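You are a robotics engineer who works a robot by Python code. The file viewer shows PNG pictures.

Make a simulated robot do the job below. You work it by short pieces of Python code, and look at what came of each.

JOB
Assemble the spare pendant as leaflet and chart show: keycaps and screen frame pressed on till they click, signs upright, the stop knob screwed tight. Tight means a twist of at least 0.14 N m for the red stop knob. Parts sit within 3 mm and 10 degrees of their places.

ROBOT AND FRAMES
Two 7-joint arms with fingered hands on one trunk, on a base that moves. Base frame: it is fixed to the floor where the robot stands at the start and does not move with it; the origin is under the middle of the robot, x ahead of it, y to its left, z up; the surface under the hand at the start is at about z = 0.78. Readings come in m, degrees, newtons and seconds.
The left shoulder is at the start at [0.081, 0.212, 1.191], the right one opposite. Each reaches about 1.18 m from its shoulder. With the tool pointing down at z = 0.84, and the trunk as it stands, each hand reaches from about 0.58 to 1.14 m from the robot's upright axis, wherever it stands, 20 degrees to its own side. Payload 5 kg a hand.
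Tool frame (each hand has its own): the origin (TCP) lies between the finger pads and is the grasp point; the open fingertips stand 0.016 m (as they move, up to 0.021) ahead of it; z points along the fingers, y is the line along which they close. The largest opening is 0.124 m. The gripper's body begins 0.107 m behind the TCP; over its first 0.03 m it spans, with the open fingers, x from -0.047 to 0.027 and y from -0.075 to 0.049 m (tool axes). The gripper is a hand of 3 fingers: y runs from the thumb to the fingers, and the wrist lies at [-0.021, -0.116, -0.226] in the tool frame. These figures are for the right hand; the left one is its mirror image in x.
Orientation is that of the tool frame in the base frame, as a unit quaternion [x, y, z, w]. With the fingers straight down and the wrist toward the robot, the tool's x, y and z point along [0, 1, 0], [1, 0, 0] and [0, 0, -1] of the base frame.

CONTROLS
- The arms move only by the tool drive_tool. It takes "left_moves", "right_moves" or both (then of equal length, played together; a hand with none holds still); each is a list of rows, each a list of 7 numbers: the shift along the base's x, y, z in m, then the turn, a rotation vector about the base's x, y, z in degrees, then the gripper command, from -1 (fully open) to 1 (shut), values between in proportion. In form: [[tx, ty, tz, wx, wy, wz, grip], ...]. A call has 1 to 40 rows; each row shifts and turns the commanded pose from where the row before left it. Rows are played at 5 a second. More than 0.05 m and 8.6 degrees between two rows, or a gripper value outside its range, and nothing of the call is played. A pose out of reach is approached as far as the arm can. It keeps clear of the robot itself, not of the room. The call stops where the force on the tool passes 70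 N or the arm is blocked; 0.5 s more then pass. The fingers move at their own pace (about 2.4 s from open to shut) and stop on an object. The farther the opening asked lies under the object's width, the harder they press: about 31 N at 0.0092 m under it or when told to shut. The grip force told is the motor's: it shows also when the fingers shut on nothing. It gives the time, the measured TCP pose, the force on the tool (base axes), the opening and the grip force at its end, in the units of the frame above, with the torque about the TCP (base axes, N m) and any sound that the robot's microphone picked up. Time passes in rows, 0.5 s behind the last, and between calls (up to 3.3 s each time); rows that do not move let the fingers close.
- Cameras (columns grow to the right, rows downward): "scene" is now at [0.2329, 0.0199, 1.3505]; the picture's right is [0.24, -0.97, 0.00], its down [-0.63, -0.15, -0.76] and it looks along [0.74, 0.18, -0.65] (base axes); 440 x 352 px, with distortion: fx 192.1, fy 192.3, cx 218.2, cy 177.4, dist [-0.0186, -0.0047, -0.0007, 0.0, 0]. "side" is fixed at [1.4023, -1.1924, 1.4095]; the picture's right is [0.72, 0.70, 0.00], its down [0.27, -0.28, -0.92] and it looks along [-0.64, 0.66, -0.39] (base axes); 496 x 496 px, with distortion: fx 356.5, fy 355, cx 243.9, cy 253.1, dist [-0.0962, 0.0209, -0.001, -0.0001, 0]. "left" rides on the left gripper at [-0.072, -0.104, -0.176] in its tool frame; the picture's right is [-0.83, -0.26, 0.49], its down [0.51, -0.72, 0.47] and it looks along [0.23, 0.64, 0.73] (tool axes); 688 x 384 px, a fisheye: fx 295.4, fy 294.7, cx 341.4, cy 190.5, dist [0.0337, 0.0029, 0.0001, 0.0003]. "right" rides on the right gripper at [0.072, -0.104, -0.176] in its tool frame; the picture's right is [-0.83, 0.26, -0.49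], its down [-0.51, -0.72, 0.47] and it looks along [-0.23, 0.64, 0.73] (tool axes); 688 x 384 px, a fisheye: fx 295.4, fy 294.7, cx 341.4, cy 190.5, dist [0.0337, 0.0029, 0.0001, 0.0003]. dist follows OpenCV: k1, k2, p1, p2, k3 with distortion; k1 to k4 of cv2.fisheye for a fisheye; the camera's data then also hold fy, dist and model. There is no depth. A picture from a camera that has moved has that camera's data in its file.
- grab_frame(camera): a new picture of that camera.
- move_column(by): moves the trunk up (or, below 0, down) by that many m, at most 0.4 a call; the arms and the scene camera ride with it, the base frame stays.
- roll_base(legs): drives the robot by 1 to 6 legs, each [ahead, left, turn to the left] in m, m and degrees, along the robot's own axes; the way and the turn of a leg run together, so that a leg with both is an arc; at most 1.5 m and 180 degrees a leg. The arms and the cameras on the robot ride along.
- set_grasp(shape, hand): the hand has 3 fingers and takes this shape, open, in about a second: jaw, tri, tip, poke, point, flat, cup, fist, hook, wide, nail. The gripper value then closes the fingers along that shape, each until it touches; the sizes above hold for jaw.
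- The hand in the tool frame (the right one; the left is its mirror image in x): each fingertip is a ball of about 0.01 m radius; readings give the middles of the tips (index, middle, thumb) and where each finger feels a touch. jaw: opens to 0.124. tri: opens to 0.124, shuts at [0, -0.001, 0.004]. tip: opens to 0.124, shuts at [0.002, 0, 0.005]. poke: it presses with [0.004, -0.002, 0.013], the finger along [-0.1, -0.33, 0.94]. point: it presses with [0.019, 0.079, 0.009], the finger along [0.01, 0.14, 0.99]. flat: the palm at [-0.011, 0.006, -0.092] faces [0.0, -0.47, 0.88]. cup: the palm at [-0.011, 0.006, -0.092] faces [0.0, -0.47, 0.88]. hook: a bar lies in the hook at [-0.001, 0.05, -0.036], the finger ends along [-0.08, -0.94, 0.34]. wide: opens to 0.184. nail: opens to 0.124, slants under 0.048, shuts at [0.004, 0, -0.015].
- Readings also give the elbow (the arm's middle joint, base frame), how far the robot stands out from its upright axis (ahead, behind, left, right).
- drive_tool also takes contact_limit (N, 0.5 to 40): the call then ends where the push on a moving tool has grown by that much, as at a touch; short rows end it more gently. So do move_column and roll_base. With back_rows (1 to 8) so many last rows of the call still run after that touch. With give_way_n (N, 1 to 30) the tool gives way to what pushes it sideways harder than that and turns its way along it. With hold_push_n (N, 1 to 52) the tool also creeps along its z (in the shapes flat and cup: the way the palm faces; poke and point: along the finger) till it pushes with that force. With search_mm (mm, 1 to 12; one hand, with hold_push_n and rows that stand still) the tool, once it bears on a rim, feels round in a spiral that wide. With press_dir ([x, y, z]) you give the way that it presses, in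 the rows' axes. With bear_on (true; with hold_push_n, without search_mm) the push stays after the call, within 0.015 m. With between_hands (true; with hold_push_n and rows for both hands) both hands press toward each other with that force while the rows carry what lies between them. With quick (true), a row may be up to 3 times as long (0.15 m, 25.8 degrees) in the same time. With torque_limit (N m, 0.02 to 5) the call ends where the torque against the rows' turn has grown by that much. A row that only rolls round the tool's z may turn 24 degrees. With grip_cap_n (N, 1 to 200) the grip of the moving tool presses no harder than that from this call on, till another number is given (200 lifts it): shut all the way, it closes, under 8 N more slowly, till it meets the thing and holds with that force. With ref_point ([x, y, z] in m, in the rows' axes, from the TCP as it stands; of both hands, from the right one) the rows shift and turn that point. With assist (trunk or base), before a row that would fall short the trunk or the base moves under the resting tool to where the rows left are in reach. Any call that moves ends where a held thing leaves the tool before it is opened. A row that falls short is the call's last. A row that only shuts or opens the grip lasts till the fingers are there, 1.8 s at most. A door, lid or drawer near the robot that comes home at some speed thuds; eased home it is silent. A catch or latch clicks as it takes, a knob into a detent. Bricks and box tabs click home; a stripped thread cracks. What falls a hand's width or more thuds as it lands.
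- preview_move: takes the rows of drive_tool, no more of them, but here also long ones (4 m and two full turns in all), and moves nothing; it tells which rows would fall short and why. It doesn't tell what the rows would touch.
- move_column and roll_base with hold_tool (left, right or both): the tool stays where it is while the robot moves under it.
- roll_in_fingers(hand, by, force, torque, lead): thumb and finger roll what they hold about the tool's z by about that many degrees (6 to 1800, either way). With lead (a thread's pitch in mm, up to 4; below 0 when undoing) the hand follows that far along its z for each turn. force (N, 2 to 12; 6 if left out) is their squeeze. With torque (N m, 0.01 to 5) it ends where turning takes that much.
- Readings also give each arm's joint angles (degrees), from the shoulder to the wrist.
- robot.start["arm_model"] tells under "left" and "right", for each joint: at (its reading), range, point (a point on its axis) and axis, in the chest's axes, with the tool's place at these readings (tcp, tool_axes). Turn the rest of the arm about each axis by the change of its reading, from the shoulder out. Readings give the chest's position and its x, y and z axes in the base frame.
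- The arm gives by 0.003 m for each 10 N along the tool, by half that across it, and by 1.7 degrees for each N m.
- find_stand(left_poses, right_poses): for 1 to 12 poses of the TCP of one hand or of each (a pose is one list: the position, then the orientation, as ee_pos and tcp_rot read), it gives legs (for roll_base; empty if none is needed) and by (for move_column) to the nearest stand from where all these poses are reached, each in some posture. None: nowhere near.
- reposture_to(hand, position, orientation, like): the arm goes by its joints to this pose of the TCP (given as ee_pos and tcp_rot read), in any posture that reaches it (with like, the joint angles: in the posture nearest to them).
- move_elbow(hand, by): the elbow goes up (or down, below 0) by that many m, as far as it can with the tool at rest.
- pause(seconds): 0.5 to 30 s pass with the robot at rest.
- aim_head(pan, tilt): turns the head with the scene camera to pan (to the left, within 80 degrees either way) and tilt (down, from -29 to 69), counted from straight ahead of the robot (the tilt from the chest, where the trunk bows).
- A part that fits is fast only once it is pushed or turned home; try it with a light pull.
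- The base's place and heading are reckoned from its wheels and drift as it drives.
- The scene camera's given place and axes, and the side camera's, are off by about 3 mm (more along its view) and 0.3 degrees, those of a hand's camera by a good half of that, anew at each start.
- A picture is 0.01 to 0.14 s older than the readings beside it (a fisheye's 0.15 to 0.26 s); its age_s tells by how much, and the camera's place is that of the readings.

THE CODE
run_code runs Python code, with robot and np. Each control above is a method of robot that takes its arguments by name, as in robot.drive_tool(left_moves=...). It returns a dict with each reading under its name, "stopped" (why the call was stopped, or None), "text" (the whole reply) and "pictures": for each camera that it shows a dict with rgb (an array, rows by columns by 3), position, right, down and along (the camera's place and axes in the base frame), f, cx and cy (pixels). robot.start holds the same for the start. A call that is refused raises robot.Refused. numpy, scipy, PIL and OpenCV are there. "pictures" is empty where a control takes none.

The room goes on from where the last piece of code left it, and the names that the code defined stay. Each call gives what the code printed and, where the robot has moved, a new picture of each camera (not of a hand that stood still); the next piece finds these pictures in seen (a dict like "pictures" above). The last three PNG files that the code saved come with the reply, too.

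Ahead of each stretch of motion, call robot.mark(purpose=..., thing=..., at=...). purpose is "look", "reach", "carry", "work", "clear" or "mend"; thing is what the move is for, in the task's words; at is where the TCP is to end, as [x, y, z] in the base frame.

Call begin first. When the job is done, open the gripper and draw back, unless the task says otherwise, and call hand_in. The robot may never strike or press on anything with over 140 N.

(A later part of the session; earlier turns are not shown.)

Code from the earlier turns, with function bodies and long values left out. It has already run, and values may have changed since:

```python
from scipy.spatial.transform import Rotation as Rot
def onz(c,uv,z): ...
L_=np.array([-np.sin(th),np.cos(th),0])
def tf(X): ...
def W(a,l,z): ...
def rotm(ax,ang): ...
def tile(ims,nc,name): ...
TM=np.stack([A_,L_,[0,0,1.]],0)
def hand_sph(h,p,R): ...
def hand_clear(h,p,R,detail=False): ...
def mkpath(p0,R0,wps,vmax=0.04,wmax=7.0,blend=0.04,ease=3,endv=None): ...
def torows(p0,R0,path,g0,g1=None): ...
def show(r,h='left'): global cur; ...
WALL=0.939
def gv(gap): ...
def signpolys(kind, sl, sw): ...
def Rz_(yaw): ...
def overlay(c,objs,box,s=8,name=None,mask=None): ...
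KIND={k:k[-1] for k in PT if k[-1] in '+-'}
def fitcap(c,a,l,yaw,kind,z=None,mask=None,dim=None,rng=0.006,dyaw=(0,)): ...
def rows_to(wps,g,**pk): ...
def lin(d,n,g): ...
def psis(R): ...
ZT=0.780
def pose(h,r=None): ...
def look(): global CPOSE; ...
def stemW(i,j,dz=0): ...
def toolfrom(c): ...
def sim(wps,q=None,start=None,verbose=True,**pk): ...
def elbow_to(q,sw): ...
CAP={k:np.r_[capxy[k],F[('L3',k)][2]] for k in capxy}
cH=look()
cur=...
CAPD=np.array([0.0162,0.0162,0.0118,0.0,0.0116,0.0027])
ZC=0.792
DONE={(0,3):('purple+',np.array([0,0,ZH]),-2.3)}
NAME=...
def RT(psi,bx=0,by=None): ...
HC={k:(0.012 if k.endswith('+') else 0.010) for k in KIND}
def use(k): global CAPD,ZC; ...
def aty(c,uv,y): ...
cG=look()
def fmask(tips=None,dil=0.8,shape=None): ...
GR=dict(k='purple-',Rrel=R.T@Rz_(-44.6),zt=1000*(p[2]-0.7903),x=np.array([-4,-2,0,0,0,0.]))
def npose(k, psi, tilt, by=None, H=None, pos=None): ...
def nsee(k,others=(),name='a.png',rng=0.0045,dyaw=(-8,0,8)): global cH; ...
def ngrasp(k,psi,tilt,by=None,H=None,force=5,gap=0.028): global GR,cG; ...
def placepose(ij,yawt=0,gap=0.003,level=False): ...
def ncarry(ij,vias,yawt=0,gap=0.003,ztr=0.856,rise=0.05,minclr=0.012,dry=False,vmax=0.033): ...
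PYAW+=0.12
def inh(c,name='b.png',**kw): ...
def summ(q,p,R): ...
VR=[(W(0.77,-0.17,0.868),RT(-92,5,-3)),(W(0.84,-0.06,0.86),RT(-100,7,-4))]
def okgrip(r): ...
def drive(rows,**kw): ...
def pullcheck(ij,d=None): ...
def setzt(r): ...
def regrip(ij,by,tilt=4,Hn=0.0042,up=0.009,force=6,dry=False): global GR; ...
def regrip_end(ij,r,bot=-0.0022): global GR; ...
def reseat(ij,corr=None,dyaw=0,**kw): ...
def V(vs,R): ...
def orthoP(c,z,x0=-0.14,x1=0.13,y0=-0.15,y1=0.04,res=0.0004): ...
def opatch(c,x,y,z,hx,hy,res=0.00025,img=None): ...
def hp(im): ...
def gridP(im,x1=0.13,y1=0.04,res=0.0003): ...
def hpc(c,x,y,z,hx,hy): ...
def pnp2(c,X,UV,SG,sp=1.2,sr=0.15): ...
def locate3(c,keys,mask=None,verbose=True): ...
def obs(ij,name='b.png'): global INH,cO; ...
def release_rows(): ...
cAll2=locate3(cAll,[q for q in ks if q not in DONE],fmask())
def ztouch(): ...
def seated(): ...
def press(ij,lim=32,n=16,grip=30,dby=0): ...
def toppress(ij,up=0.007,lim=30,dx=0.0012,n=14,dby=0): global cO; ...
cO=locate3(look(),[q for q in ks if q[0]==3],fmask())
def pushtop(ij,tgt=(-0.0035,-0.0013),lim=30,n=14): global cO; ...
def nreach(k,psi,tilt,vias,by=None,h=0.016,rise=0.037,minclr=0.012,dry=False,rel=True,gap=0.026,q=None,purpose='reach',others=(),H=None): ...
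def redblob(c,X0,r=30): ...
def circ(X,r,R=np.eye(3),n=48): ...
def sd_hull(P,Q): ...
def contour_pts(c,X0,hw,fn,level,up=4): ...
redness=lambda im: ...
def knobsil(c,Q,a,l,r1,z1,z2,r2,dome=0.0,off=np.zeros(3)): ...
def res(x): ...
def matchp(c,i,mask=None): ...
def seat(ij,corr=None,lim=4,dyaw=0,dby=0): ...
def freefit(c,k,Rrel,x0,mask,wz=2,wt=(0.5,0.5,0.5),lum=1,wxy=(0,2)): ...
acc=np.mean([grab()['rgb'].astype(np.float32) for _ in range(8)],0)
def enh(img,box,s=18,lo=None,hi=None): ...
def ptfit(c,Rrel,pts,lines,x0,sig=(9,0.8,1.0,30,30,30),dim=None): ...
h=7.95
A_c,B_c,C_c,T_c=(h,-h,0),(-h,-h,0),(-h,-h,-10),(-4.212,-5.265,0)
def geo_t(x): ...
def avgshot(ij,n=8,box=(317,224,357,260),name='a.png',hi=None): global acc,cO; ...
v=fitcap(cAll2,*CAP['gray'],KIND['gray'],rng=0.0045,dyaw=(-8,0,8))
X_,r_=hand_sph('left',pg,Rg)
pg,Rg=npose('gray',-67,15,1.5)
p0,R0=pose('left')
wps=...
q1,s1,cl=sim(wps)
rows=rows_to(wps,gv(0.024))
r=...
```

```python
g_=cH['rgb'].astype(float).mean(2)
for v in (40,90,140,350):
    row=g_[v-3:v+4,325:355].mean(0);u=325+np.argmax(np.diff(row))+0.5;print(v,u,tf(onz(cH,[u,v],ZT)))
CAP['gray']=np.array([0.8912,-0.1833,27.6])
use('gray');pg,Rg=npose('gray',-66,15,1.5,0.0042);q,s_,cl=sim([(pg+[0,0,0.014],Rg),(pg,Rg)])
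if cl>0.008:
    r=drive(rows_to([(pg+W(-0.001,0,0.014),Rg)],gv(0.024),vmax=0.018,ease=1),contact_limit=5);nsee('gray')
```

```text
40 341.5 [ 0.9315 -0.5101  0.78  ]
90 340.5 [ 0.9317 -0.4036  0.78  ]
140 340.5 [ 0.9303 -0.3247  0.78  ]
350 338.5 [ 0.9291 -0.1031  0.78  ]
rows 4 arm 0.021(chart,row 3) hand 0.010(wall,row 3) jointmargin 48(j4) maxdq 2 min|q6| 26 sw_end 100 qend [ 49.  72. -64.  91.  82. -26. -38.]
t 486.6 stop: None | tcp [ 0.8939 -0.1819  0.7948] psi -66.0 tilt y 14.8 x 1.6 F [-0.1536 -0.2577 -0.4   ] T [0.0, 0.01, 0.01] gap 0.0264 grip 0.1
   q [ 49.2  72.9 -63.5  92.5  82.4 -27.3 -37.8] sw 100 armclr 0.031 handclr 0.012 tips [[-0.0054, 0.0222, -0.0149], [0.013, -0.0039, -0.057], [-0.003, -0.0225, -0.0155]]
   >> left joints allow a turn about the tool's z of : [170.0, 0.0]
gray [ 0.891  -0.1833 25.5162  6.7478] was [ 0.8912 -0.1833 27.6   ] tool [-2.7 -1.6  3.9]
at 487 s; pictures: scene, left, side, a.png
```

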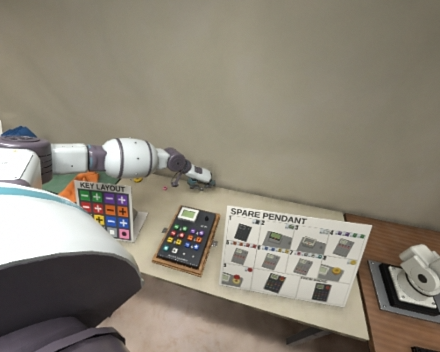

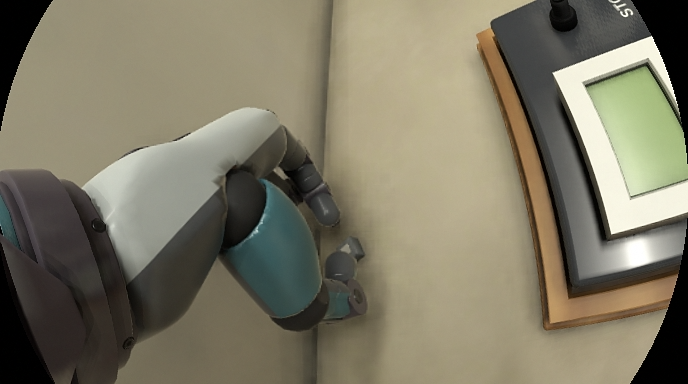

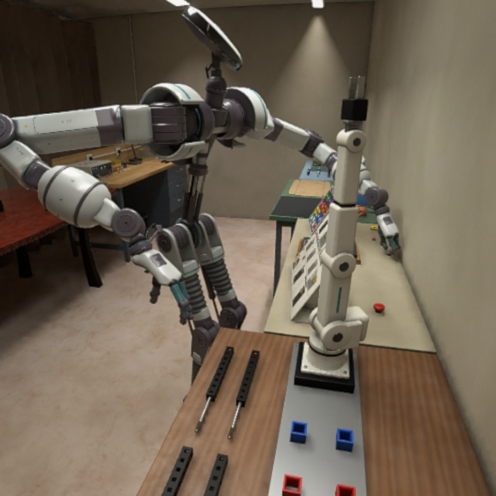

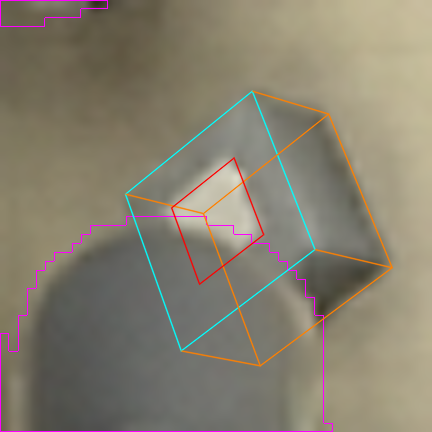

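```python
CAP['gray'][2]=26.8
r=ngrasp('gray',-65,15,by=1.5,H=0.0042,gap=0.024)
ok=okgrip(r);print(ok);setzt(r);print(GR)
```

```text
t 489.4 stop: None | tcp [ 0.8965 -0.1832  0.7823] psi -64.6 tilt y 15.2 x 1.4 F [0.7879 0.3453 1.2   ] T [-0.02, -0.01, 0.0] gap 0.009 grip 5.2
   q [ 48.6  72.1 -63.7  91.6  79.7 -25.9 -35.1] sw 100 armclr 0.022 handclr 0.009 tips [[-0.0058, 0.0134, -0.014], [0.0121, -0.0032, -0.0668], [-0.0014, -0.0194, -0.0166]]
   >> left_mean force : [0.19, -0.05, 0.91]
   >> left_touch : [[-0.0012, 0.006, -0.0068], None, [-0.0004, -0.0109, -0.0067]]
   >> right_mean force : [0.21, -0.01, 0.22]
   >> left joints allow a turn about the tool's z of : [170.0, 0.0]
expected [-2.4 -1.2 -8.7]
inhand [-0.88 -2.48 -8.67 -4.63  0.96 -2.88] e 5.7 touch y -2.4 site y -2.0
True
zt -8.209240581190306
{'k': 'gray', 'Rrel': array([[ 0.964 , -0.0302,  0.2642],
       [-0.0243, -0.9994, -0.0257],
       [ 0.2648,  0.0183, -0.9641]]), 'zt': -8.209240581190306, 'x': array([-0.8819, -2.4801, -8.6698, -4.633 ,  0.9558, -2.8806]), 'X': array([-0.0009, -0.0025, -0.0087]), 'Ro': array([[ 0.9675,  0.0488,  0.2481],
       [ 0.0692, -0.9948, -0.0742],
       [ 0.2432,  0.089 , -0.9659]])}
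at 489 s; pictures: scene, left, side, b.png
```

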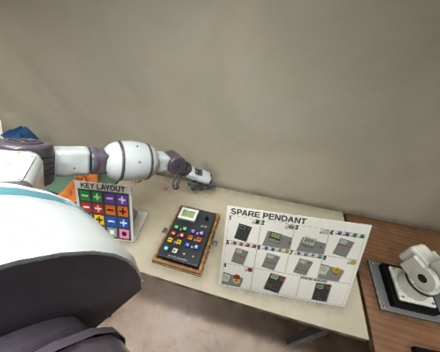

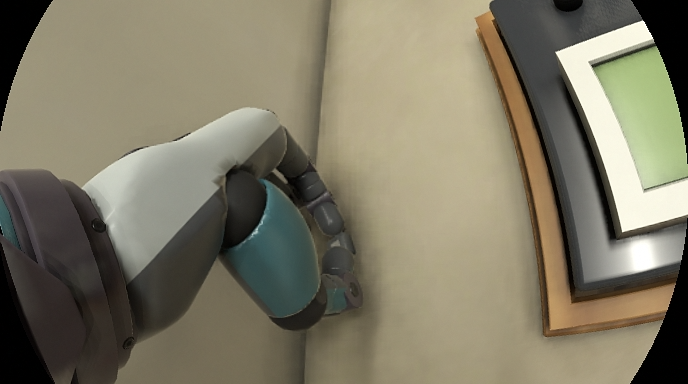

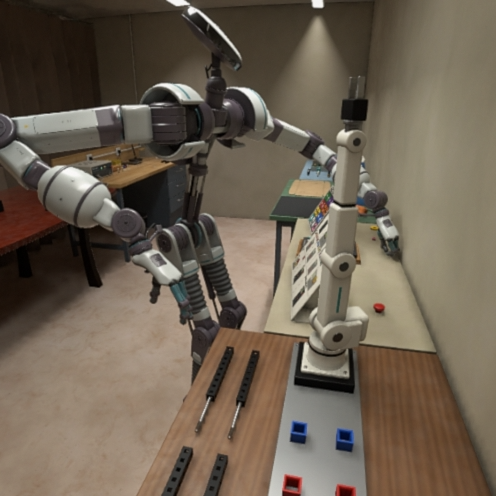

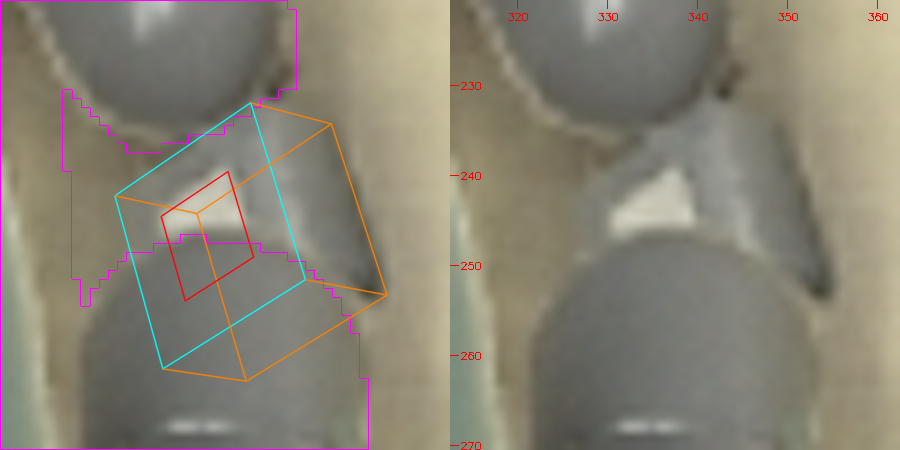

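```python
cGg=cG;GR['zt']=-8.7;GR['x'][3:]=[-1.8,0,0];GR['Ro']=GR['Rrel']@rotm([0,0,1],np.radians(-1.8));GR['X']=np.array([-0.001,-0.002,-0.0087])
p,R=pose('left');php,Rp=placepose((3,2),0,0.004);print(tf(php),psis(Rp))
p1=p+[0,0,0.004]
wps=[(p+W(-0.022,0,0.05),R),(W(0.78,-0.2,0.868),RT(-73,15,1.5)),(W(0.66,-0.225,0.866),RT(-86,15,1.5)),(np.r_[php[:2],0.856],Rp),(php,Rp)]
q,s_,cl=sim(wps,start=(p1,R),vmax=0.03)
rows=[[0,0,0.004,0,0,0,1]]+torows(p1,R,mkpath(p1,R,wps,vmax=0.03),1)+lin([0,0,0],1,1)
pv=robot.preview_move(left_moves=rows+lin([0,0,-0.01],1,1));print(pv['text'])
```

```text
[ 0.5398 -0.2421  0.8289] [-89.2522  15.3229   1.4617]
rows 17 arm 0.030(chart,row 0) hand 0.014(wall,row 0) jointmargin 6(j4) maxdq 11 min|q6| 16 sw_end 125 qend [ 41.  93. -82. 135.  25. -16.   2.]
every row is in reach
left fingertips at the last pose, as now bent (base frame): [[0.588, 0.053, 0.829], [0.583, 0.068, 0.885], [0.574, 0.081, 0.833]]
at 489 s; pictures: scene, side
```

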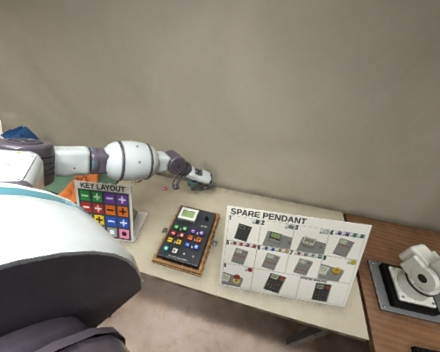

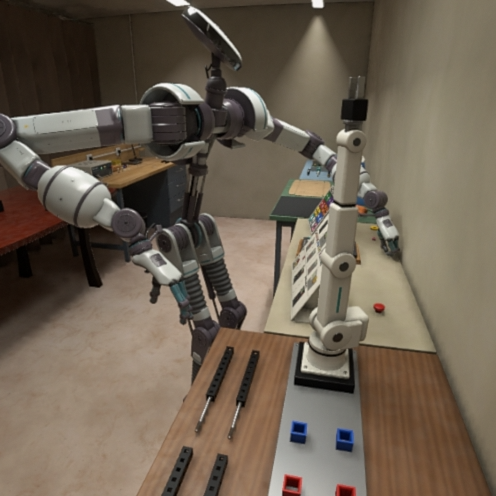

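```python
robot.mark(purpose='carry',thing=NAME['gray'],at=(php-[0,0,0.007]).tolist())
r=drive(rows)
if r['stopped'] is None:
    obs((3,2));avgshot((3,2),box=(318,224,358,260))
```

```text
t 493.4 stop: None | tcp [ 0.5414 -0.2428  0.8277] psi -89.0 tilt y 15.2 x 1.3 F [ 0.6707 -0.6326  0.5   ] T [-0.02, -0.03, 0.02] gap 0.0081 grip 3.1
   q [ 37.   92.5 -78.1 135.1  24.9 -15.8   2.9] sw 125 armclr 0.163 handclr 0.060 tips [[-0.0058, 0.0134, -0.014], [0.012, -0.0038, -0.0653], [-0.0028, -0.0186, -0.0161]]
   >> left_touch : [[-0.0008, 0.0058, -0.0055], None, [0.0019, -0.0105, -0.0051]]
   >> left joints allow a turn about the tool's z of : [0.0, 0.0]
pnp3 shift [0.45 0.65 1.2 ] rot [ 0.03 -0.06  0.24] p0:0.04 p1:0.08 p2:0.06 p3:0.08 p4:0.09
inhand [-2.09 -2.07 -8.7  -0.18  1.25  0.02] e 4.7 touch y -2.4 site y -1.6
tcp [ 0.5412 -0.2426  0.8283] [-88.931   15.2597   1.2462] 
   top [ 0.28 -0.43 13.07] bottom [ 0.49 -0.46  3.07] ang [-0.2 -1.2  1.9]
pnp3 shift [0.45 0.65 1.2 ] rot [ 0.02 -0.06  0.24] p0:0.04 p1:0.08 p2:0.06 p3:0.07 p4:0.09
tcp [ 0.5412 -0.2426  0.8283] [-88.9322  15.2598   1.2454] stem top in tool [-5.8  -2.21  3.85]
at 493 s; pictures: scene, left, side, b.png, a.png
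```

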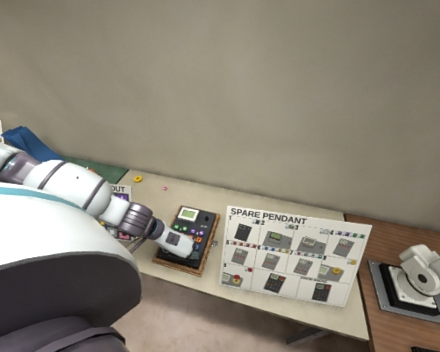

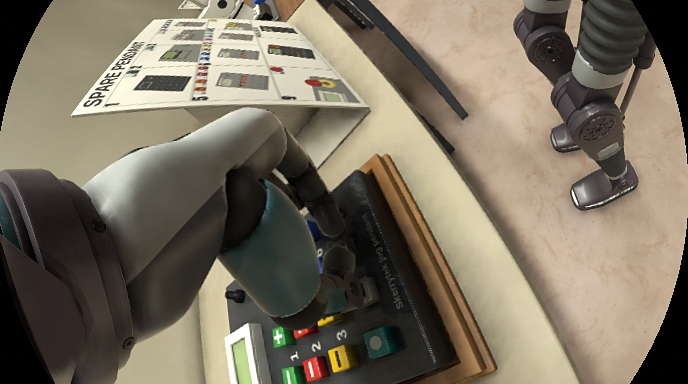

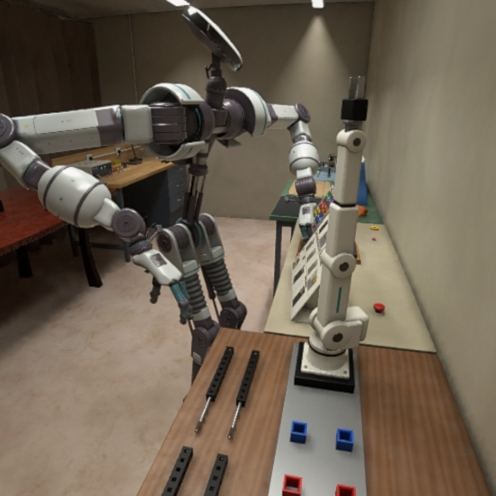

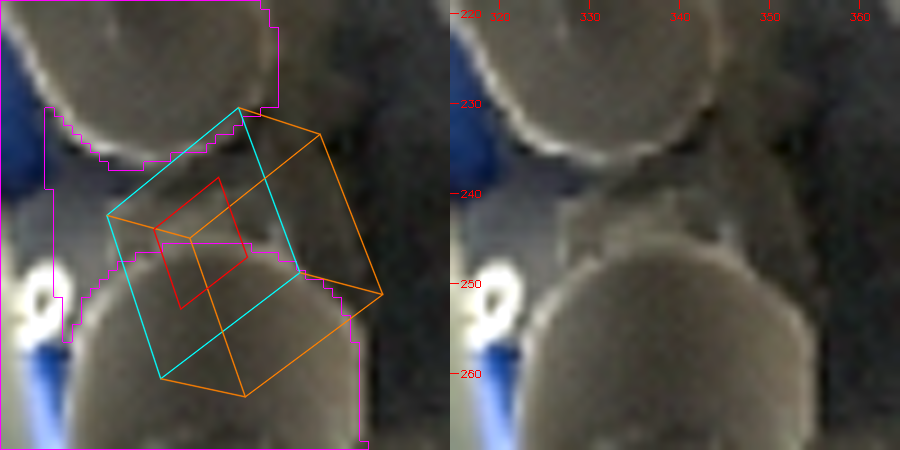

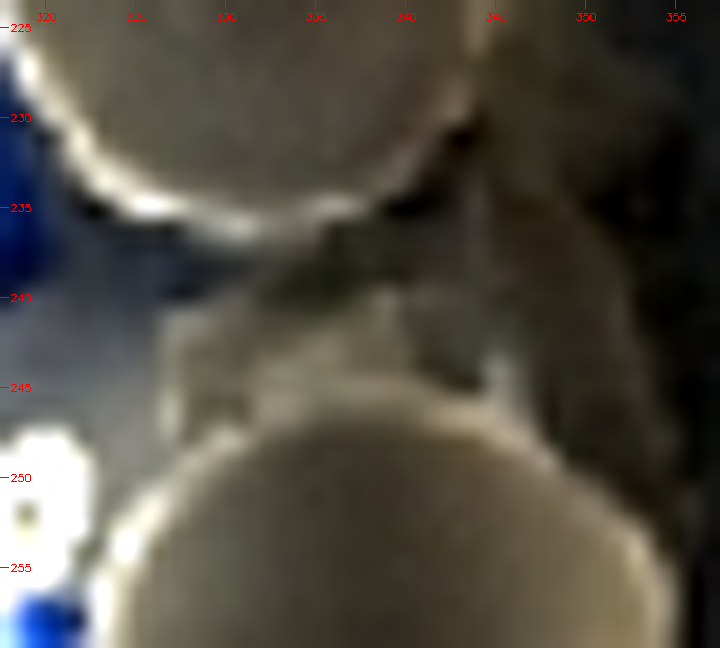

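```python
sq=signpolys(KIND['gray'],CAPD[4],CAPD[5])[0]*1000;print(sq);s_=abs(sq[0,0])
def report(c,x,geo,ij,tag=''):
    X,Ro=geo;print(tag,np.round(x,1),'top',np.round(1000*Rz_(PYAW).T@(X-stemW(*ij)),2),'bottom',np.round(1000*Rz_(PYAW).T@(X-Ro[:,2]*0.01-stemW(*ij)),2),'ang',np.round(Rot.from_matrix(Rz_(PYAW).T@Ro).as_euler('xyz',degrees=True),1))
S1,S2=(-s_,-s_,0),(s_,-s_,0)
x,sg_,f_,g_=ptfit(cGg,GR['Rrel'],[(A_c,(326.6,241.3),0.9),(B_c,(341.8,231.5),0.9),(C_c,(348.7,234),0.8),((-h,h,-10),(355,253.5),0.6),(S1,(337.6,238.6),0.5),(S2,(330,244.6),0.5)],[],[-1.5,-2,-8.7,-1.5,0,0],(9,0.8,0.6,3,3,3))
print('grasp',np.round(x,1),f_@f_);ims=[overlay(cGg,[(*g_,CAPD,KIND['gray'])],(318,224,362,266),9)]
pts=[(A_c,(326.2,241.2),0.7),(C_c,(351,236),1.2),(S1,(339.3,239.1),0.7),(S2,(331.2,244.8),0.8)]
lns=[(C_c,(-h,h,-10),(354.2,247),0.6),(B_c,(-h,h,0),(345.6,244),0.7),(A_c,(h,h,0),(326.6,247),0.7)]
ca=dict(cO);ca['rgb']=np.clip((acc-10)*3.2,0,255).astype(np.uint8)
for sig in ((9,0.7,0.6,2,4,4),(9,0.7,0.6,2,20,20)):
    x,sg_,f_,g_=ptfit(cO,GR['Rrel'],pts,lns,[-1.5,-1.8,-7.6,-1.5,0,0],sig);report(cO,x,g_,(3,2),'pts chi2 %.1f'%(f_@f_));ims.append(overlay(ca,[(*g_,CAPD,KIND['gray'])],(318,224,362,266),9))
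for x0 in ([-1.3,-1.8,-7.6,-1.5,0,0],[-1.3,-1.8,-7.6,-1.5,6,0],[-0.5,-1.8,-7.6,-3,-3,0]):
    x,e,g_=freefit(cO,'gray',GR['Rrel'],x0,fmask(),wz=60,wt=(2,2,2),wxy=(0,15));report(cO,x,g_,(3,2),'auto %.2f'%e);ims.append(overlay(ca,[(*g_,CAPD,KIND['gray'])],(318,224,362,266),9))
tile(ims,3,'a.png')
```

```text
[[-3.861 -3.861]
 [ 3.861 -3.861]
 [ 3.861  3.861]
 [-3.861  3.861]]
grasp [-0.9 -2.  -8.7 -4.5  1.6  0.3] 10.15382169794443
pts chi2 7.1 [-1.3 -1.8 -7.6 -3.4  4.7  0.7] top [ 1.3  -0.63 12.24] bottom [ 2.12 -0.54  2.27] ang [ 0.6 -4.7 -1.2]
pts chi2 5.1 [-1.4 -1.8 -7.7 -3.2  7.   2. ] top [ 1.23 -0.69 12.24] bottom [ 2.43 -0.37  2.32] ang [ 1.9 -6.9 -0.8]
auto 5.75 [-2.3 -1.3 -7.6  0.5 -2.2  1.4] top [ 0.4  -1.2  11.99] bottom [ 0.01 -1.    2.  ] ang [1.2 2.2 3.1]
auto 5.24 [-2.2 -1.2 -7.6  0.4 -0.8  2.4] top [ 0.47 -1.22 12.02] bottom [ 0.32 -0.87  2.02] ang [2.1 0.8 3.2]
auto 5.79 [-2.1 -1.4 -7.6 -0.8  0.3  1.9] top [ 0.58 -1.09 12.04] bottom [ 0.62 -0.81  2.04] ang [ 1.6 -0.3  1.8]
at 493 s; pictures: a.png
```

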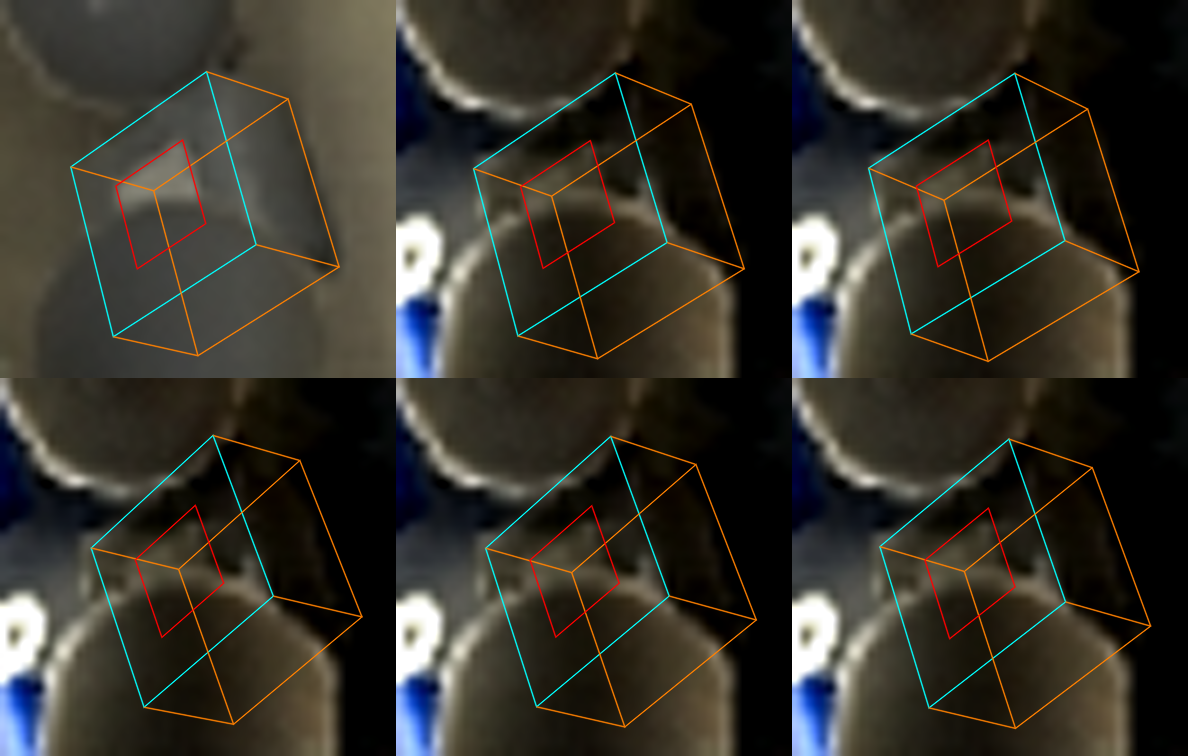

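```python
p,R=toolfrom(cO);Xt,Rt=geo_t([-1.3,-1.8,-7.6,-2.5,3,0]);Bt=Xt-Rt[:,2]*0.01;print(Bt*1000)
w=L_*2.0
d=-Rz_(PYAW)@np.array([0.0016,-0.00065,0.0005])-np.cross(np.radians(w),R@Bt)
r=drive([[*map(float,d),*map(float,w),1]]+lin([0,0,-0.0008*11],11,1),contact_limit=5)
avgshot((3,2),box=(318,224,358,260))
```

```text
[-3.4336 -1.5434  2.1664]
t 496.0 stop: stopped in row 11 (left hand): the force on the tool changed by as much as was asked; the commanded pose now lies on the row's line, as far along as the tool got | tcp [ 0.5383 -0.242   0.8221] psi -89.1 tilt y 13.4 x 1.2 F [ 0.3634 -1.148   0.9   ] T [0.02, 0.0, 0.02] gap 0.0088 grip 4.2
   q [ 36.1  92.  -76.7 134.2  32.6 -15.7  -3.3] sw 125 armclr 0.155 handclr 0.061 tips [[-0.0058, 0.0134, -0.014], [0.0118, -0.0025, -0.0674], [-0.0028, -0.0186, -0.0161]]
   >> left_touch : [[-0.0017, 0.0069, -0.0069], None, [0.0014, -0.0108, -0.0062]]
   >> left joints allow a turn about the tool's z of : [0.0, 0.0]
   >> stopped in row 11 (left hand) : the force on the tool changed by as much as was asked; the commanded pose now lies on the row's line, as far along as the tool got
pnp3 shift [-0.64 -0.1   0.08] rot [-0.02  0.03  0.15] p1:0.20 p2:0.07 p3:0.04 p4:0.06
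tcp [ 0.54   -0.2422  0.8229] [-89.035   13.3708   1.2243] stem top in tool [-3.31 -1.88 -0.99]
at 496 s; pictures: scene, left, side, a.png
```

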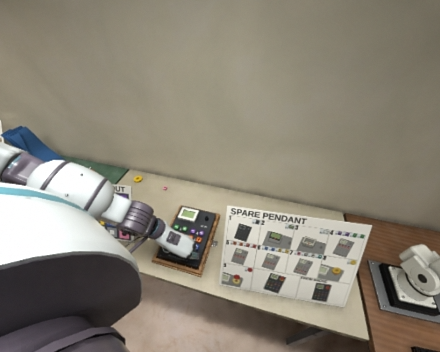

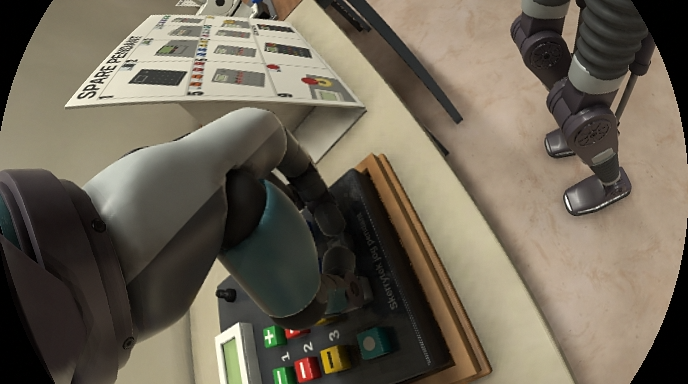

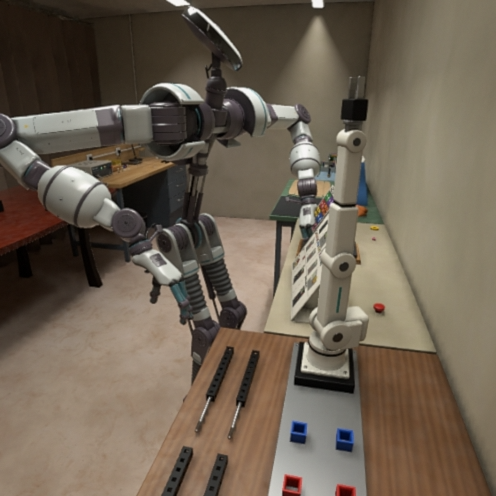

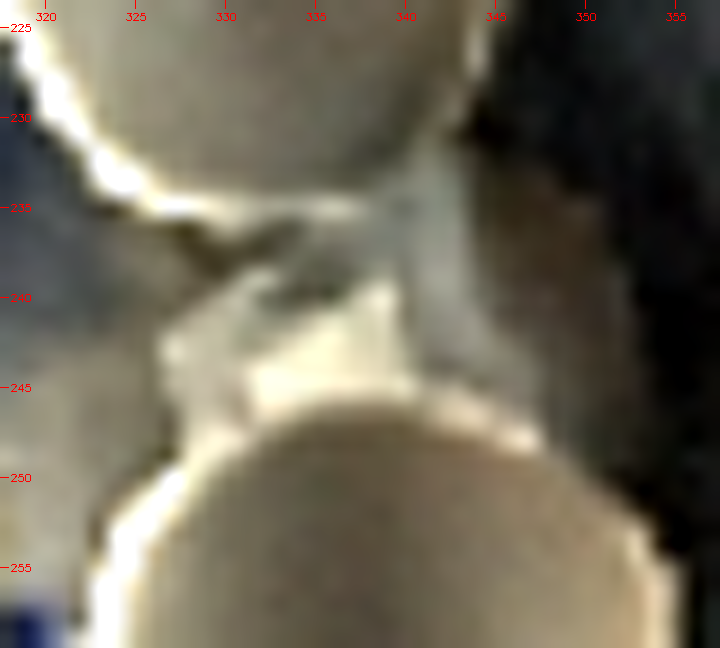

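```python
p,R=pose('left');robot.mark(purpose='work',thing=NAME['gray'],at=(p-[0,0,0.001]).tolist())
r=drive(lin([0,0,-0.0012*14],14,1),grip_cap_n=20,contact_limit=22)
print('torque table',np.round(TM@np.array(r['left_wrist_torque']),2));avgshot((3,2),box=(318,224,358,260))
if 'snap' in str(r.get('heard')): DONE[(3,2)]=('gray',np.array([0,0,0.0064]),0);print('SNAPPED')
```

```text
t 498.7 stop: stopped in row 11 (left hand): the force on the tool changed by as much as was asked; the commanded pose now lies on the row's line, as far along as the tool got | tcp [ 0.5393 -0.2415  0.8203] psi -89.2 tilt y 13.3 x 1.4 F [-1.5775 -0.1074  2.7   ] T [-0.01, 0.03, -0.03] gap 0.0085 grip 19.9
   q [ 35.8  91.8 -76.6 134.   32.3 -15.6  -3.2] sw 125 armclr 0.154 handclr 0.062 tips [[-0.0058, 0.0134, -0.014], [0.0121, -0.001, -0.0709], [-0.0015, -0.0196, -0.017]]
   >> left_touch : [[-0.0004, 0.0057, -0.0063], None, [-0.0002, -0.0112, -0.0086]]
   >> left joints allow a turn about the tool's z of : [0.0, 0.0]
   >> heard : snap
   >> stopped in row 11 (left hand) : the force on the tool changed by as much as was asked; the commanded pose now lies on the row's line, as far along as the tool got
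!!!! HEARD snap
torque table [ 0.01  0.03 -0.03]
pnp3 shift [ 1.19 -1.26 -1.3 ] rot [-0.03  0.06  0.14] p0:0.08 p1:0.03 p2:0.04 p3:0.04 p4:0.09
tcp [ 0.539  -0.2426  0.8207] [-88.9205  13.2177   1.3099] stem top in tool [-1.82 -2.34 -2.8 ]
SNAPPED
at 499 s; pictures: scene, side, a.png
```

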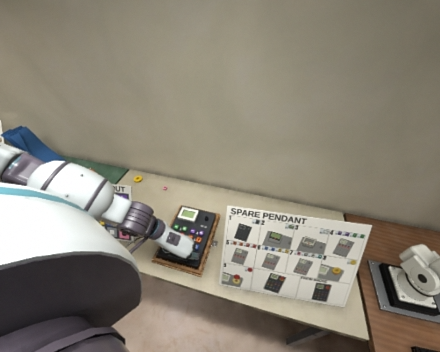

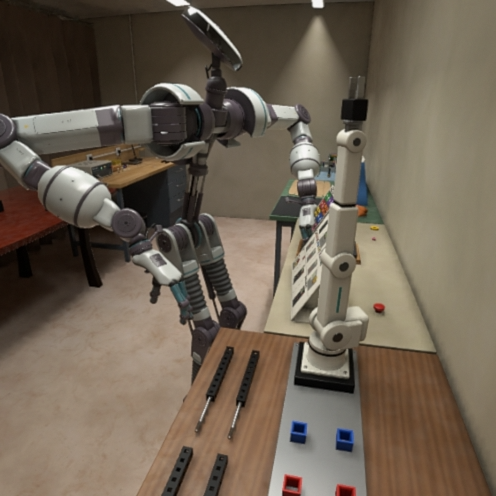

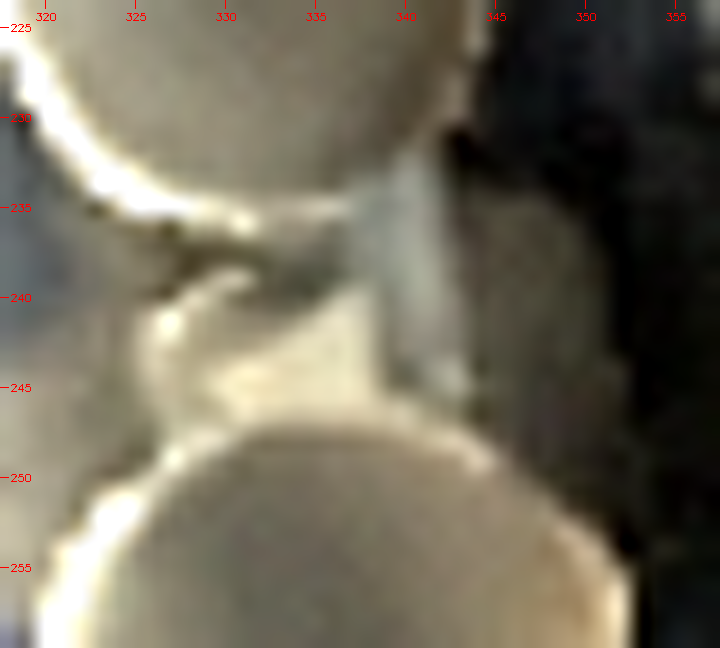

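```python
print(VR)
for tilt in (0,4,8):
    print('tilt',tilt)
    vv=[(W(0.66,-0.215,0.866),RT(-90,11,1.5)),(W(0.77,-0.17,0.868),RT(-90,(tilt+8)/2,1.5)),(W(0.84,-0.06,0.86),RT(-89,tilt,1.5))]
    q2,s2=nreach('pink',-89,tilt,vv,by=1.5,dry=True,rise=0.033)
    Rp=RT(-90,tilt,1.5);pp=stemW(3,3,0.0064)-Rp@np.array([-0.002,-0.002,-0.0095])
    q3,s3,_=sim([(s2[0]+[0,0,0.04],s2[1]),(W(0.84,-0.06,0.858),s2[1]),(W(0.77,-0.17,0.868),s2[1]),(W(0.64,-0.255,0.864),Rp),(np.r_[pp[:2],0.856],Rp),(pp,Rp)],q2,s2,vmax=0.033)
```

```text
[(array([0.7484, 0.2482, 0.868 ]), array([[ 0.873 ,  0.4771,  0.1015],
       [ 0.4799, -0.8773, -0.0039],
       [ 0.0872,  0.0521, -0.9948]])), (array([0.7522, 0.3786, 0.86  ]), array([[ 0.9279,  0.3463,  0.1384],
       [ 0.3525, -0.9356, -0.022 ],
       [ 0.1219,  0.0692, -0.9901]]))]
tilt 0
rows 16 arm 0.021(wall,row 15) hand 0.028(wall,row 14) jointmargin 7(j4) maxdq 20 min|q6| 16 sw_end 103 qend [ 42.  75. -52.  68. 125. -63. -98.]
rows 2 arm 0.021(wall,row 1) hand 0.028(wall,row 0) jointmargin 38(j5) maxdq 1 min|q6| 62 sw_end 103 qend [ 42.  73. -53.  67. 125. -62. -99.]
rows 19 arm 0.021(wall,row 0) hand 0.024(leaf,row 16) jointmargin 11(j4) maxdq 7 min|q6| 27 sw_end 113 qend [ 33.  86. -65. 130.  74. -27. -32.]
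tilt 4
rows 16 arm 0.037(wall,row 15) hand 0.041(wall,row 14) jointmargin 7(j4) maxdq 20 min|q6| 16 sw_end 105 qend [  40.   77.  -53.   71.  128.  -57. -101.]
rows 2 arm 0.036(wall,row 1) hand 0.041(wall,row 0) jointmargin 36(j5) maxdq 1 min|q6| 57 sw_end 105 qend [  40.   75.  -53.   70.  128.  -57. -102.]
rows 19 arm 0.037(wall,row 0) hand 0.025(leaf,row 16) jointmargin 10(j4) maxdq 9 min|q6| 24 sw_end 114 qend [ 32.  86. -66. 132.  64. -24. -25.]
tilt 8
rows 16 arm 0.050(chart,row 15) hand 0.034(chart,row 9) jointmargin 7(j4) maxdq 20 min|q6| 16 sw_end 108 qend [  38.   79.  -53.   74.  130.  -52. -104.]
rows 2 arm 0.038(chart,row 1) hand 0.053(wall,row 0) jointmargin 33(j5) maxdq 1 min|q6| 52 sw_end 108 qend [  38.   77.  -54.   73.  130.  -52. -105.]
rows 19 arm 0.046(chart,row 0) hand 0.025(leaf,row 17) jointmargin 8(j4) maxdq 10 min|q6| 23 sw_end 116 qend [ 31.  87. -66. 133.  51. -23. -17.]
at 499 s; pictures: none, as the robot has not moved
```

```python
vv=[(W(0.62,-0.228,0.864),RT(-93,11,1.5)),(W(0.77,-0.17,0.868),RT(-91,6,1.5)),(W(0.84,-0.06,0.858),RT(-89,3,1.5))]
nreach('pink',-89,3,vv,by=1.5,rise=0.033,H=0.004);cRing2=cH
```

```text
rows 16 arm 0.033(wall,row 15) hand 0.037(wall,row 14) jointmargin 7(j4) maxdq 24 min|q6| 16 sw_end 105 qend [  40.   76.  -53.   71.  127.  -59. -100.]
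rows 2 arm 0.033(wall,row 1) hand 0.037(wall,row 0) jointmargin 37(j5) maxdq 1 min|q6| 58 sw_end 105 qend [  40.   75.  -53.   69.  127.  -58. -101.]
t 503.5 stop: None | tcp [ 0.8492 -0.0015  0.7934] psi -88.9 tilt y 3.0 x 1.4 F [ 0.7219 -0.5467 -0.8   ] T [0.01, 0.0, -0.02] gap 0.0266 grip 0.0
   q [ 37.3  75.1 -47.8  70.3 124.8 -59.7 -99.3] sw 102 armclr 0.031 handclr 0.037 tips [[-0.0037, 0.0229, -0.0136], [0.0124, -0.0036, -0.0564], [-0.0021, -0.0243, -0.0159]]
   >> left joints allow a turn about the tool's z of : [100.0, -50.0]
pink [ 0.8449  0.0017 -0.536  14.9442] was [0.8463 0.0013 0.7512] tool [-5.8 -4.3  2.8]
at 504 s; pictures: scene, left, side, a.png
```

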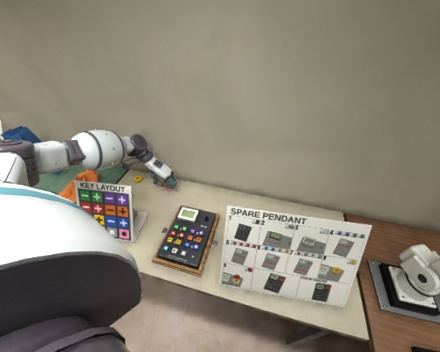

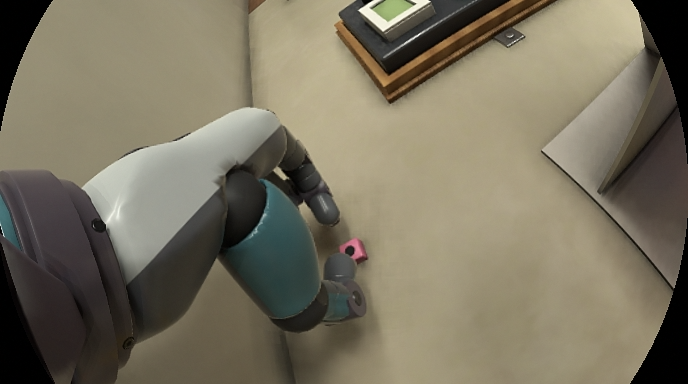

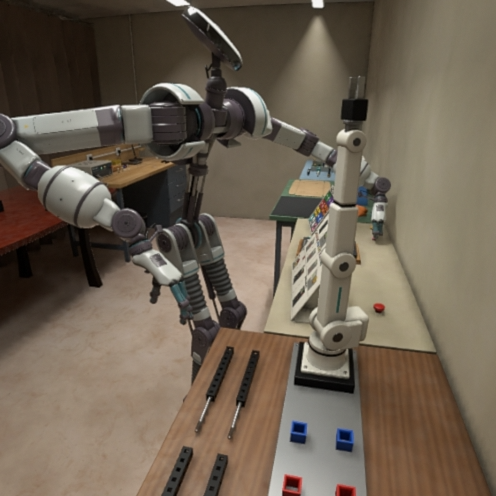

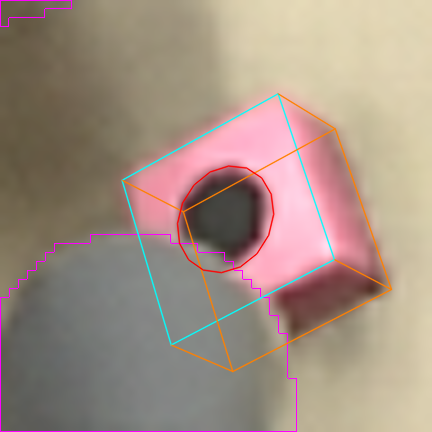

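```python
CAP['pink'][2]=0.2
r=ngrasp('pink',-89.5,3,by=1.5,H=0.004)
ok=okgrip(r);print(ok);setzt(r);cGp=cG
if ok:
    Rk=RT(-89.5,3,1.5)
    ncarry((3,3),[(W(0.84,-0.06,0.858),Rk),(W(0.77,-0.17,0.868),Rk),(W(0.64,-0.255,0.864),None)],rise=0.04,gap=0.004)
    ztouch();obs((3,3))
```

```text
t 506.5 stop: None | tcp [0.8479 0.001  0.7815] psi -89.4 tilt y 3.0 x 1.5 F [-0.0347  0.1371  2.5   ] T [0.04, -0.05, 0.03] gap 0.0078 grip 5.1
   q [  36.6   74.3  -47.7   69.2  124.7  -59.6 -100.7] sw 102 armclr 0.033 handclr 0.038 tips [[-0.006, 0.0137, -0.014], [0.0119, -0.0048, -0.0657], [-0.0018, -0.0188, -0.016]]
   >> left_mean force : [-0.56, -0.17, 0.87]
   >> left_touch : [[-0.001, 0.0058, -0.006], None, [0.0014, -0.0115, -0.0067]]
   >> right_mean force : [-0.48, 0.43, 0.12]
   >> left joints allow a turn about the tool's z of : [100.0, -50.0]
expected [-3.  -0.3 -8.4]
inhand [ -2.74  -1.46  -8.44 -10.74  -0.44  -1.9 ] e 16.6 touch y -2.9 site y -1.6
False
zt -8.069757169321978
at 506 s; pictures: scene, left, side, b.png
```

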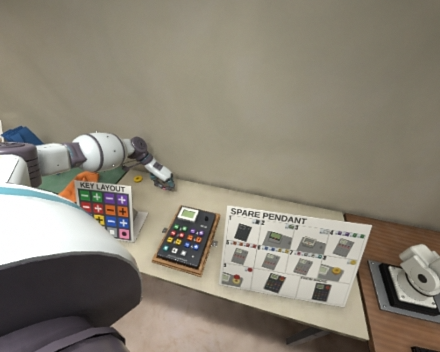

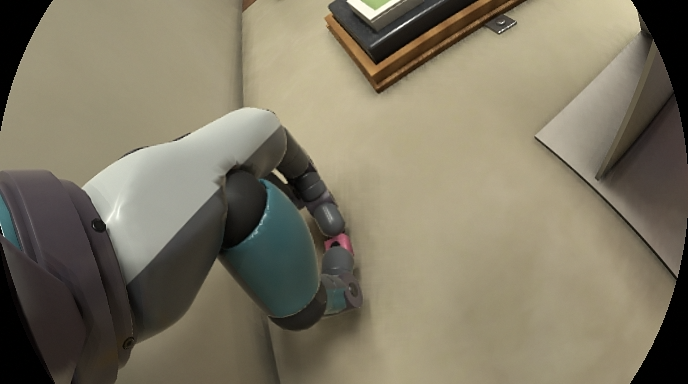

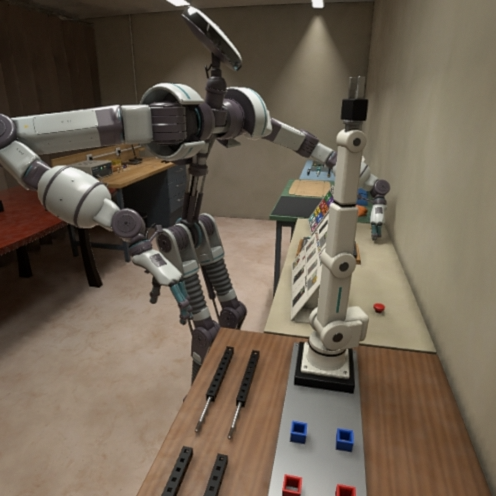

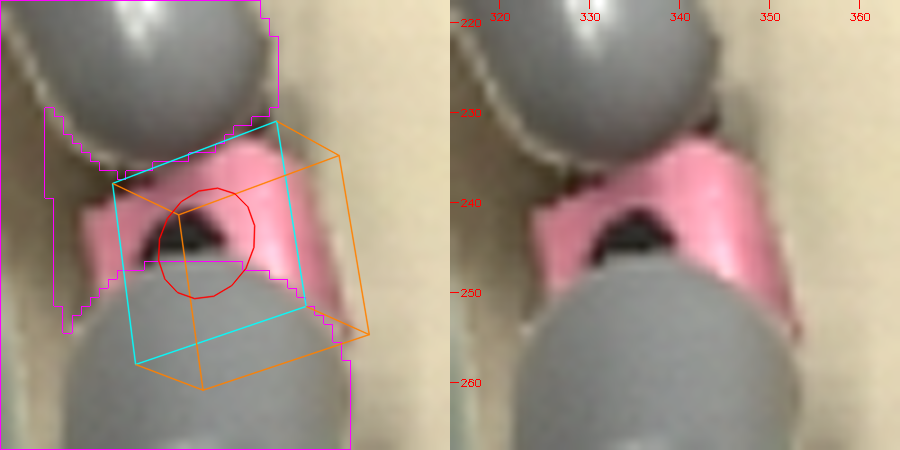

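```python
g=gv(0.014)
r=drive([[0,0,0,0,0,0,g],[0,0,-0.0016,0,0,0,g],[0,0,0,0,0,0,1],[0,0,0,0,0,0,1]],grip_cap_n=5,contact_limit=8)
cG=look();cGp=cG;p,R=toolfrom(cG);loc=1000*R.T@(W(*CAP['pink'][:2],ZC)-p);print(loc)
GR=dict(k='pink',Rrel=R.T@Rz_(0.3),zt=loc[2],x=np.r_[-1,-2,loc[2],-1,0,0],X=loc/1000)
x,e,X,Ro=inh(cG,wxy=(0,20));GR['x']=x;GR['X']=R.T@(X-p);GR['Ro']=R.T@Ro
print(okgrip(r))
```

```text
t 508.8 stop: None | tcp [0.8471 0.001  0.7802] psi -89.4 tilt y 3.0 x 1.5 F [0.4774 0.9961 0.4   ] T [0.0, 0.0, 0.01] gap 0.0107 grip 5.2
   q [  36.5   74.1  -47.7   68.9  124.7  -59.6 -100.8] sw 102 armclr 0.033 handclr 0.038 tips [[-0.005, 0.0153, -0.0137], [0.0123, -0.0053, -0.0645], [-0.0033, -0.0179, -0.0169]]
   >> left_mean force : [-0.08, -0.21, 0.23]
   >> left_touch : [[-0.0026, 0.0069, -0.0094], None, [-0.0042, -0.01, -0.0116]]
   >> right_mean force : [0.05, -0.1, 0.14]
   >> left joints allow a turn about the tool's z of : [100.0, -50.0]
[ -2.7815  -2.6559 -11.2001]
inhand [ -0.98  -0.5  -11.2   -2.13  -0.84  -0.39] e 4.2 touch y -1.6 site y -0.3
True
at 509 s; pictures: scene, side, b.png
```

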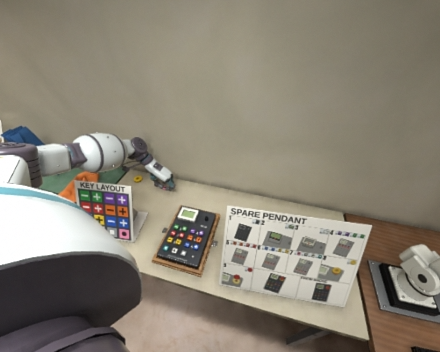

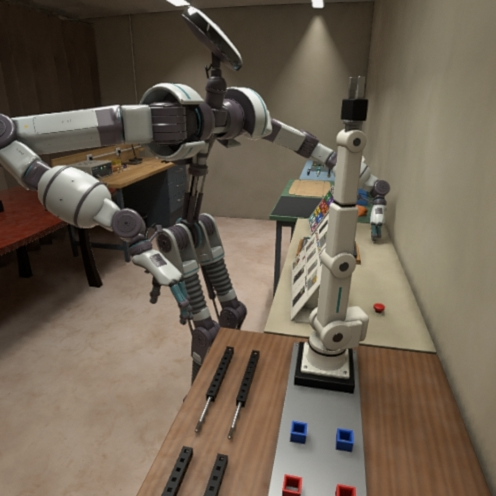

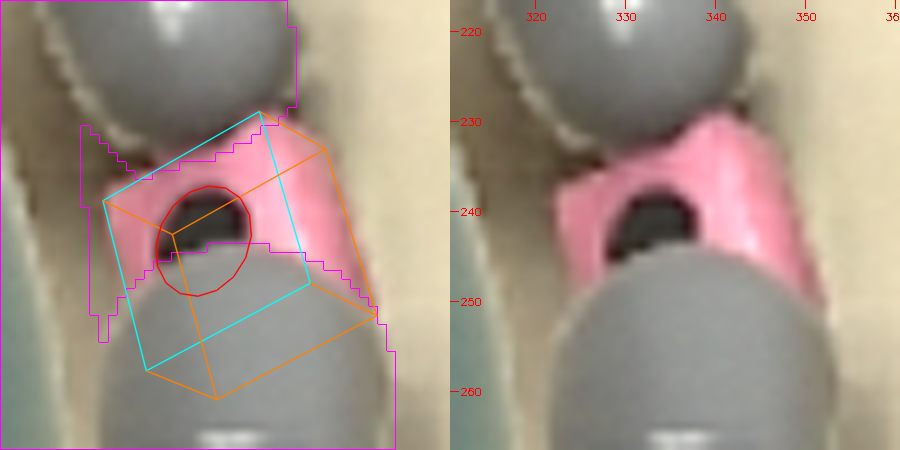

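```python
GR['zt']=-10.3;GR['X']=np.array([-0.001,-0.0012,-0.0098])
Rk=RT(-89.5,3,1.5)
ncarry((3,3),[(W(0.84,-0.06,0.858),Rk),(W(0.77,-0.17,0.868),Rk),(W(0.64,-0.255,0.864),None)],rise=0.04,gap=0.004)
ztouch();obs((3,3));avgshot((3,3))
```

```text
rows 19 arm 0.033(wall,row 0) hand 0.025(leaf,row 17) jointmargin 9(j4) maxdq 9 min|q6| 24 sw_end 114 qend [ 27.  87. -61. 133.  62. -24. -21.]
[ 0.5383 -0.2772  0.8273] [-87.3429   3.1812   1.452 ]
t 513.3 stop: None | tcp [ 0.5356 -0.2752  0.8275] psi -87.4 tilt y 2.9 x 1.3 F [ 0.0347 -0.1371 -0.4   ] T [0.02, -0.02, -0.02] gap 0.01 grip 5.1
   q [ 22.6  87.2 -56.4 132.6  63.  -24.2 -21.9] sw 114 armclr 0.143 handclr 0.028 tips [[-0.0057, 0.0139, -0.0141], [0.0134, -0.0042, -0.0685], [-0.0033, -0.0179, -0.0169]]
   >> left_touch : [[-0.0012, 0.0075, -0.0075], None, [0.0009, -0.0099, -0.007]]
   >> left joints allow a turn about the tool's z of : [220.0, 0.0]
pnp3 shift [ 0.99  0.3  -0.4 ] rot [-0.02 -0.04  0.38] p0:0.02 p1:0.15 p2:0.06 p3:0.11
inhand [ -1.1   -0.88 -10.3   -2.55   0.2   -0.08] e 1.9 touch y -1.2 site y -1.0
tcp [ 0.538  -0.276   0.8278] [-86.9779   2.9647   1.2477] 
   top [-0.36  0.98 14.9 ] bottom [-0.37  0.93  4.9 ] ang [-0.3  0.  -0.1]
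zt from touch -9.25
pnp3 shift [ 0.99  0.3  -0.4 ] rot [-0.02 -0.04  0.39] p0:0.02 p1:0.15 p2:0.06 p3:0.12
inhand [-0.82 -0.56 -9.25 -2.61  0.42 -0.32] e 2.0 touch y -1.2 site y -1.0
tcp [ 0.538  -0.276   0.8278] [-86.9735   2.9645   1.248 ] 
   top [-0.01  0.7  13.86] bottom [0.03 0.61 3.86] ang [-0.5 -0.2 -0.1]
pnp3 shift [ 0.99  0.3  -0.4 ] rot [-0.02 -0.04  0.38] p0:0.02 p1:0.15 p2:0.06 p3:0.12
tcp [ 0.538  -0.276   0.8278] [-86.9768   2.9646   1.2479] stem top in tool [-1.55  0.44  4.57]
at 513 s; pictures: scene, left, side, b.png, a.png
```

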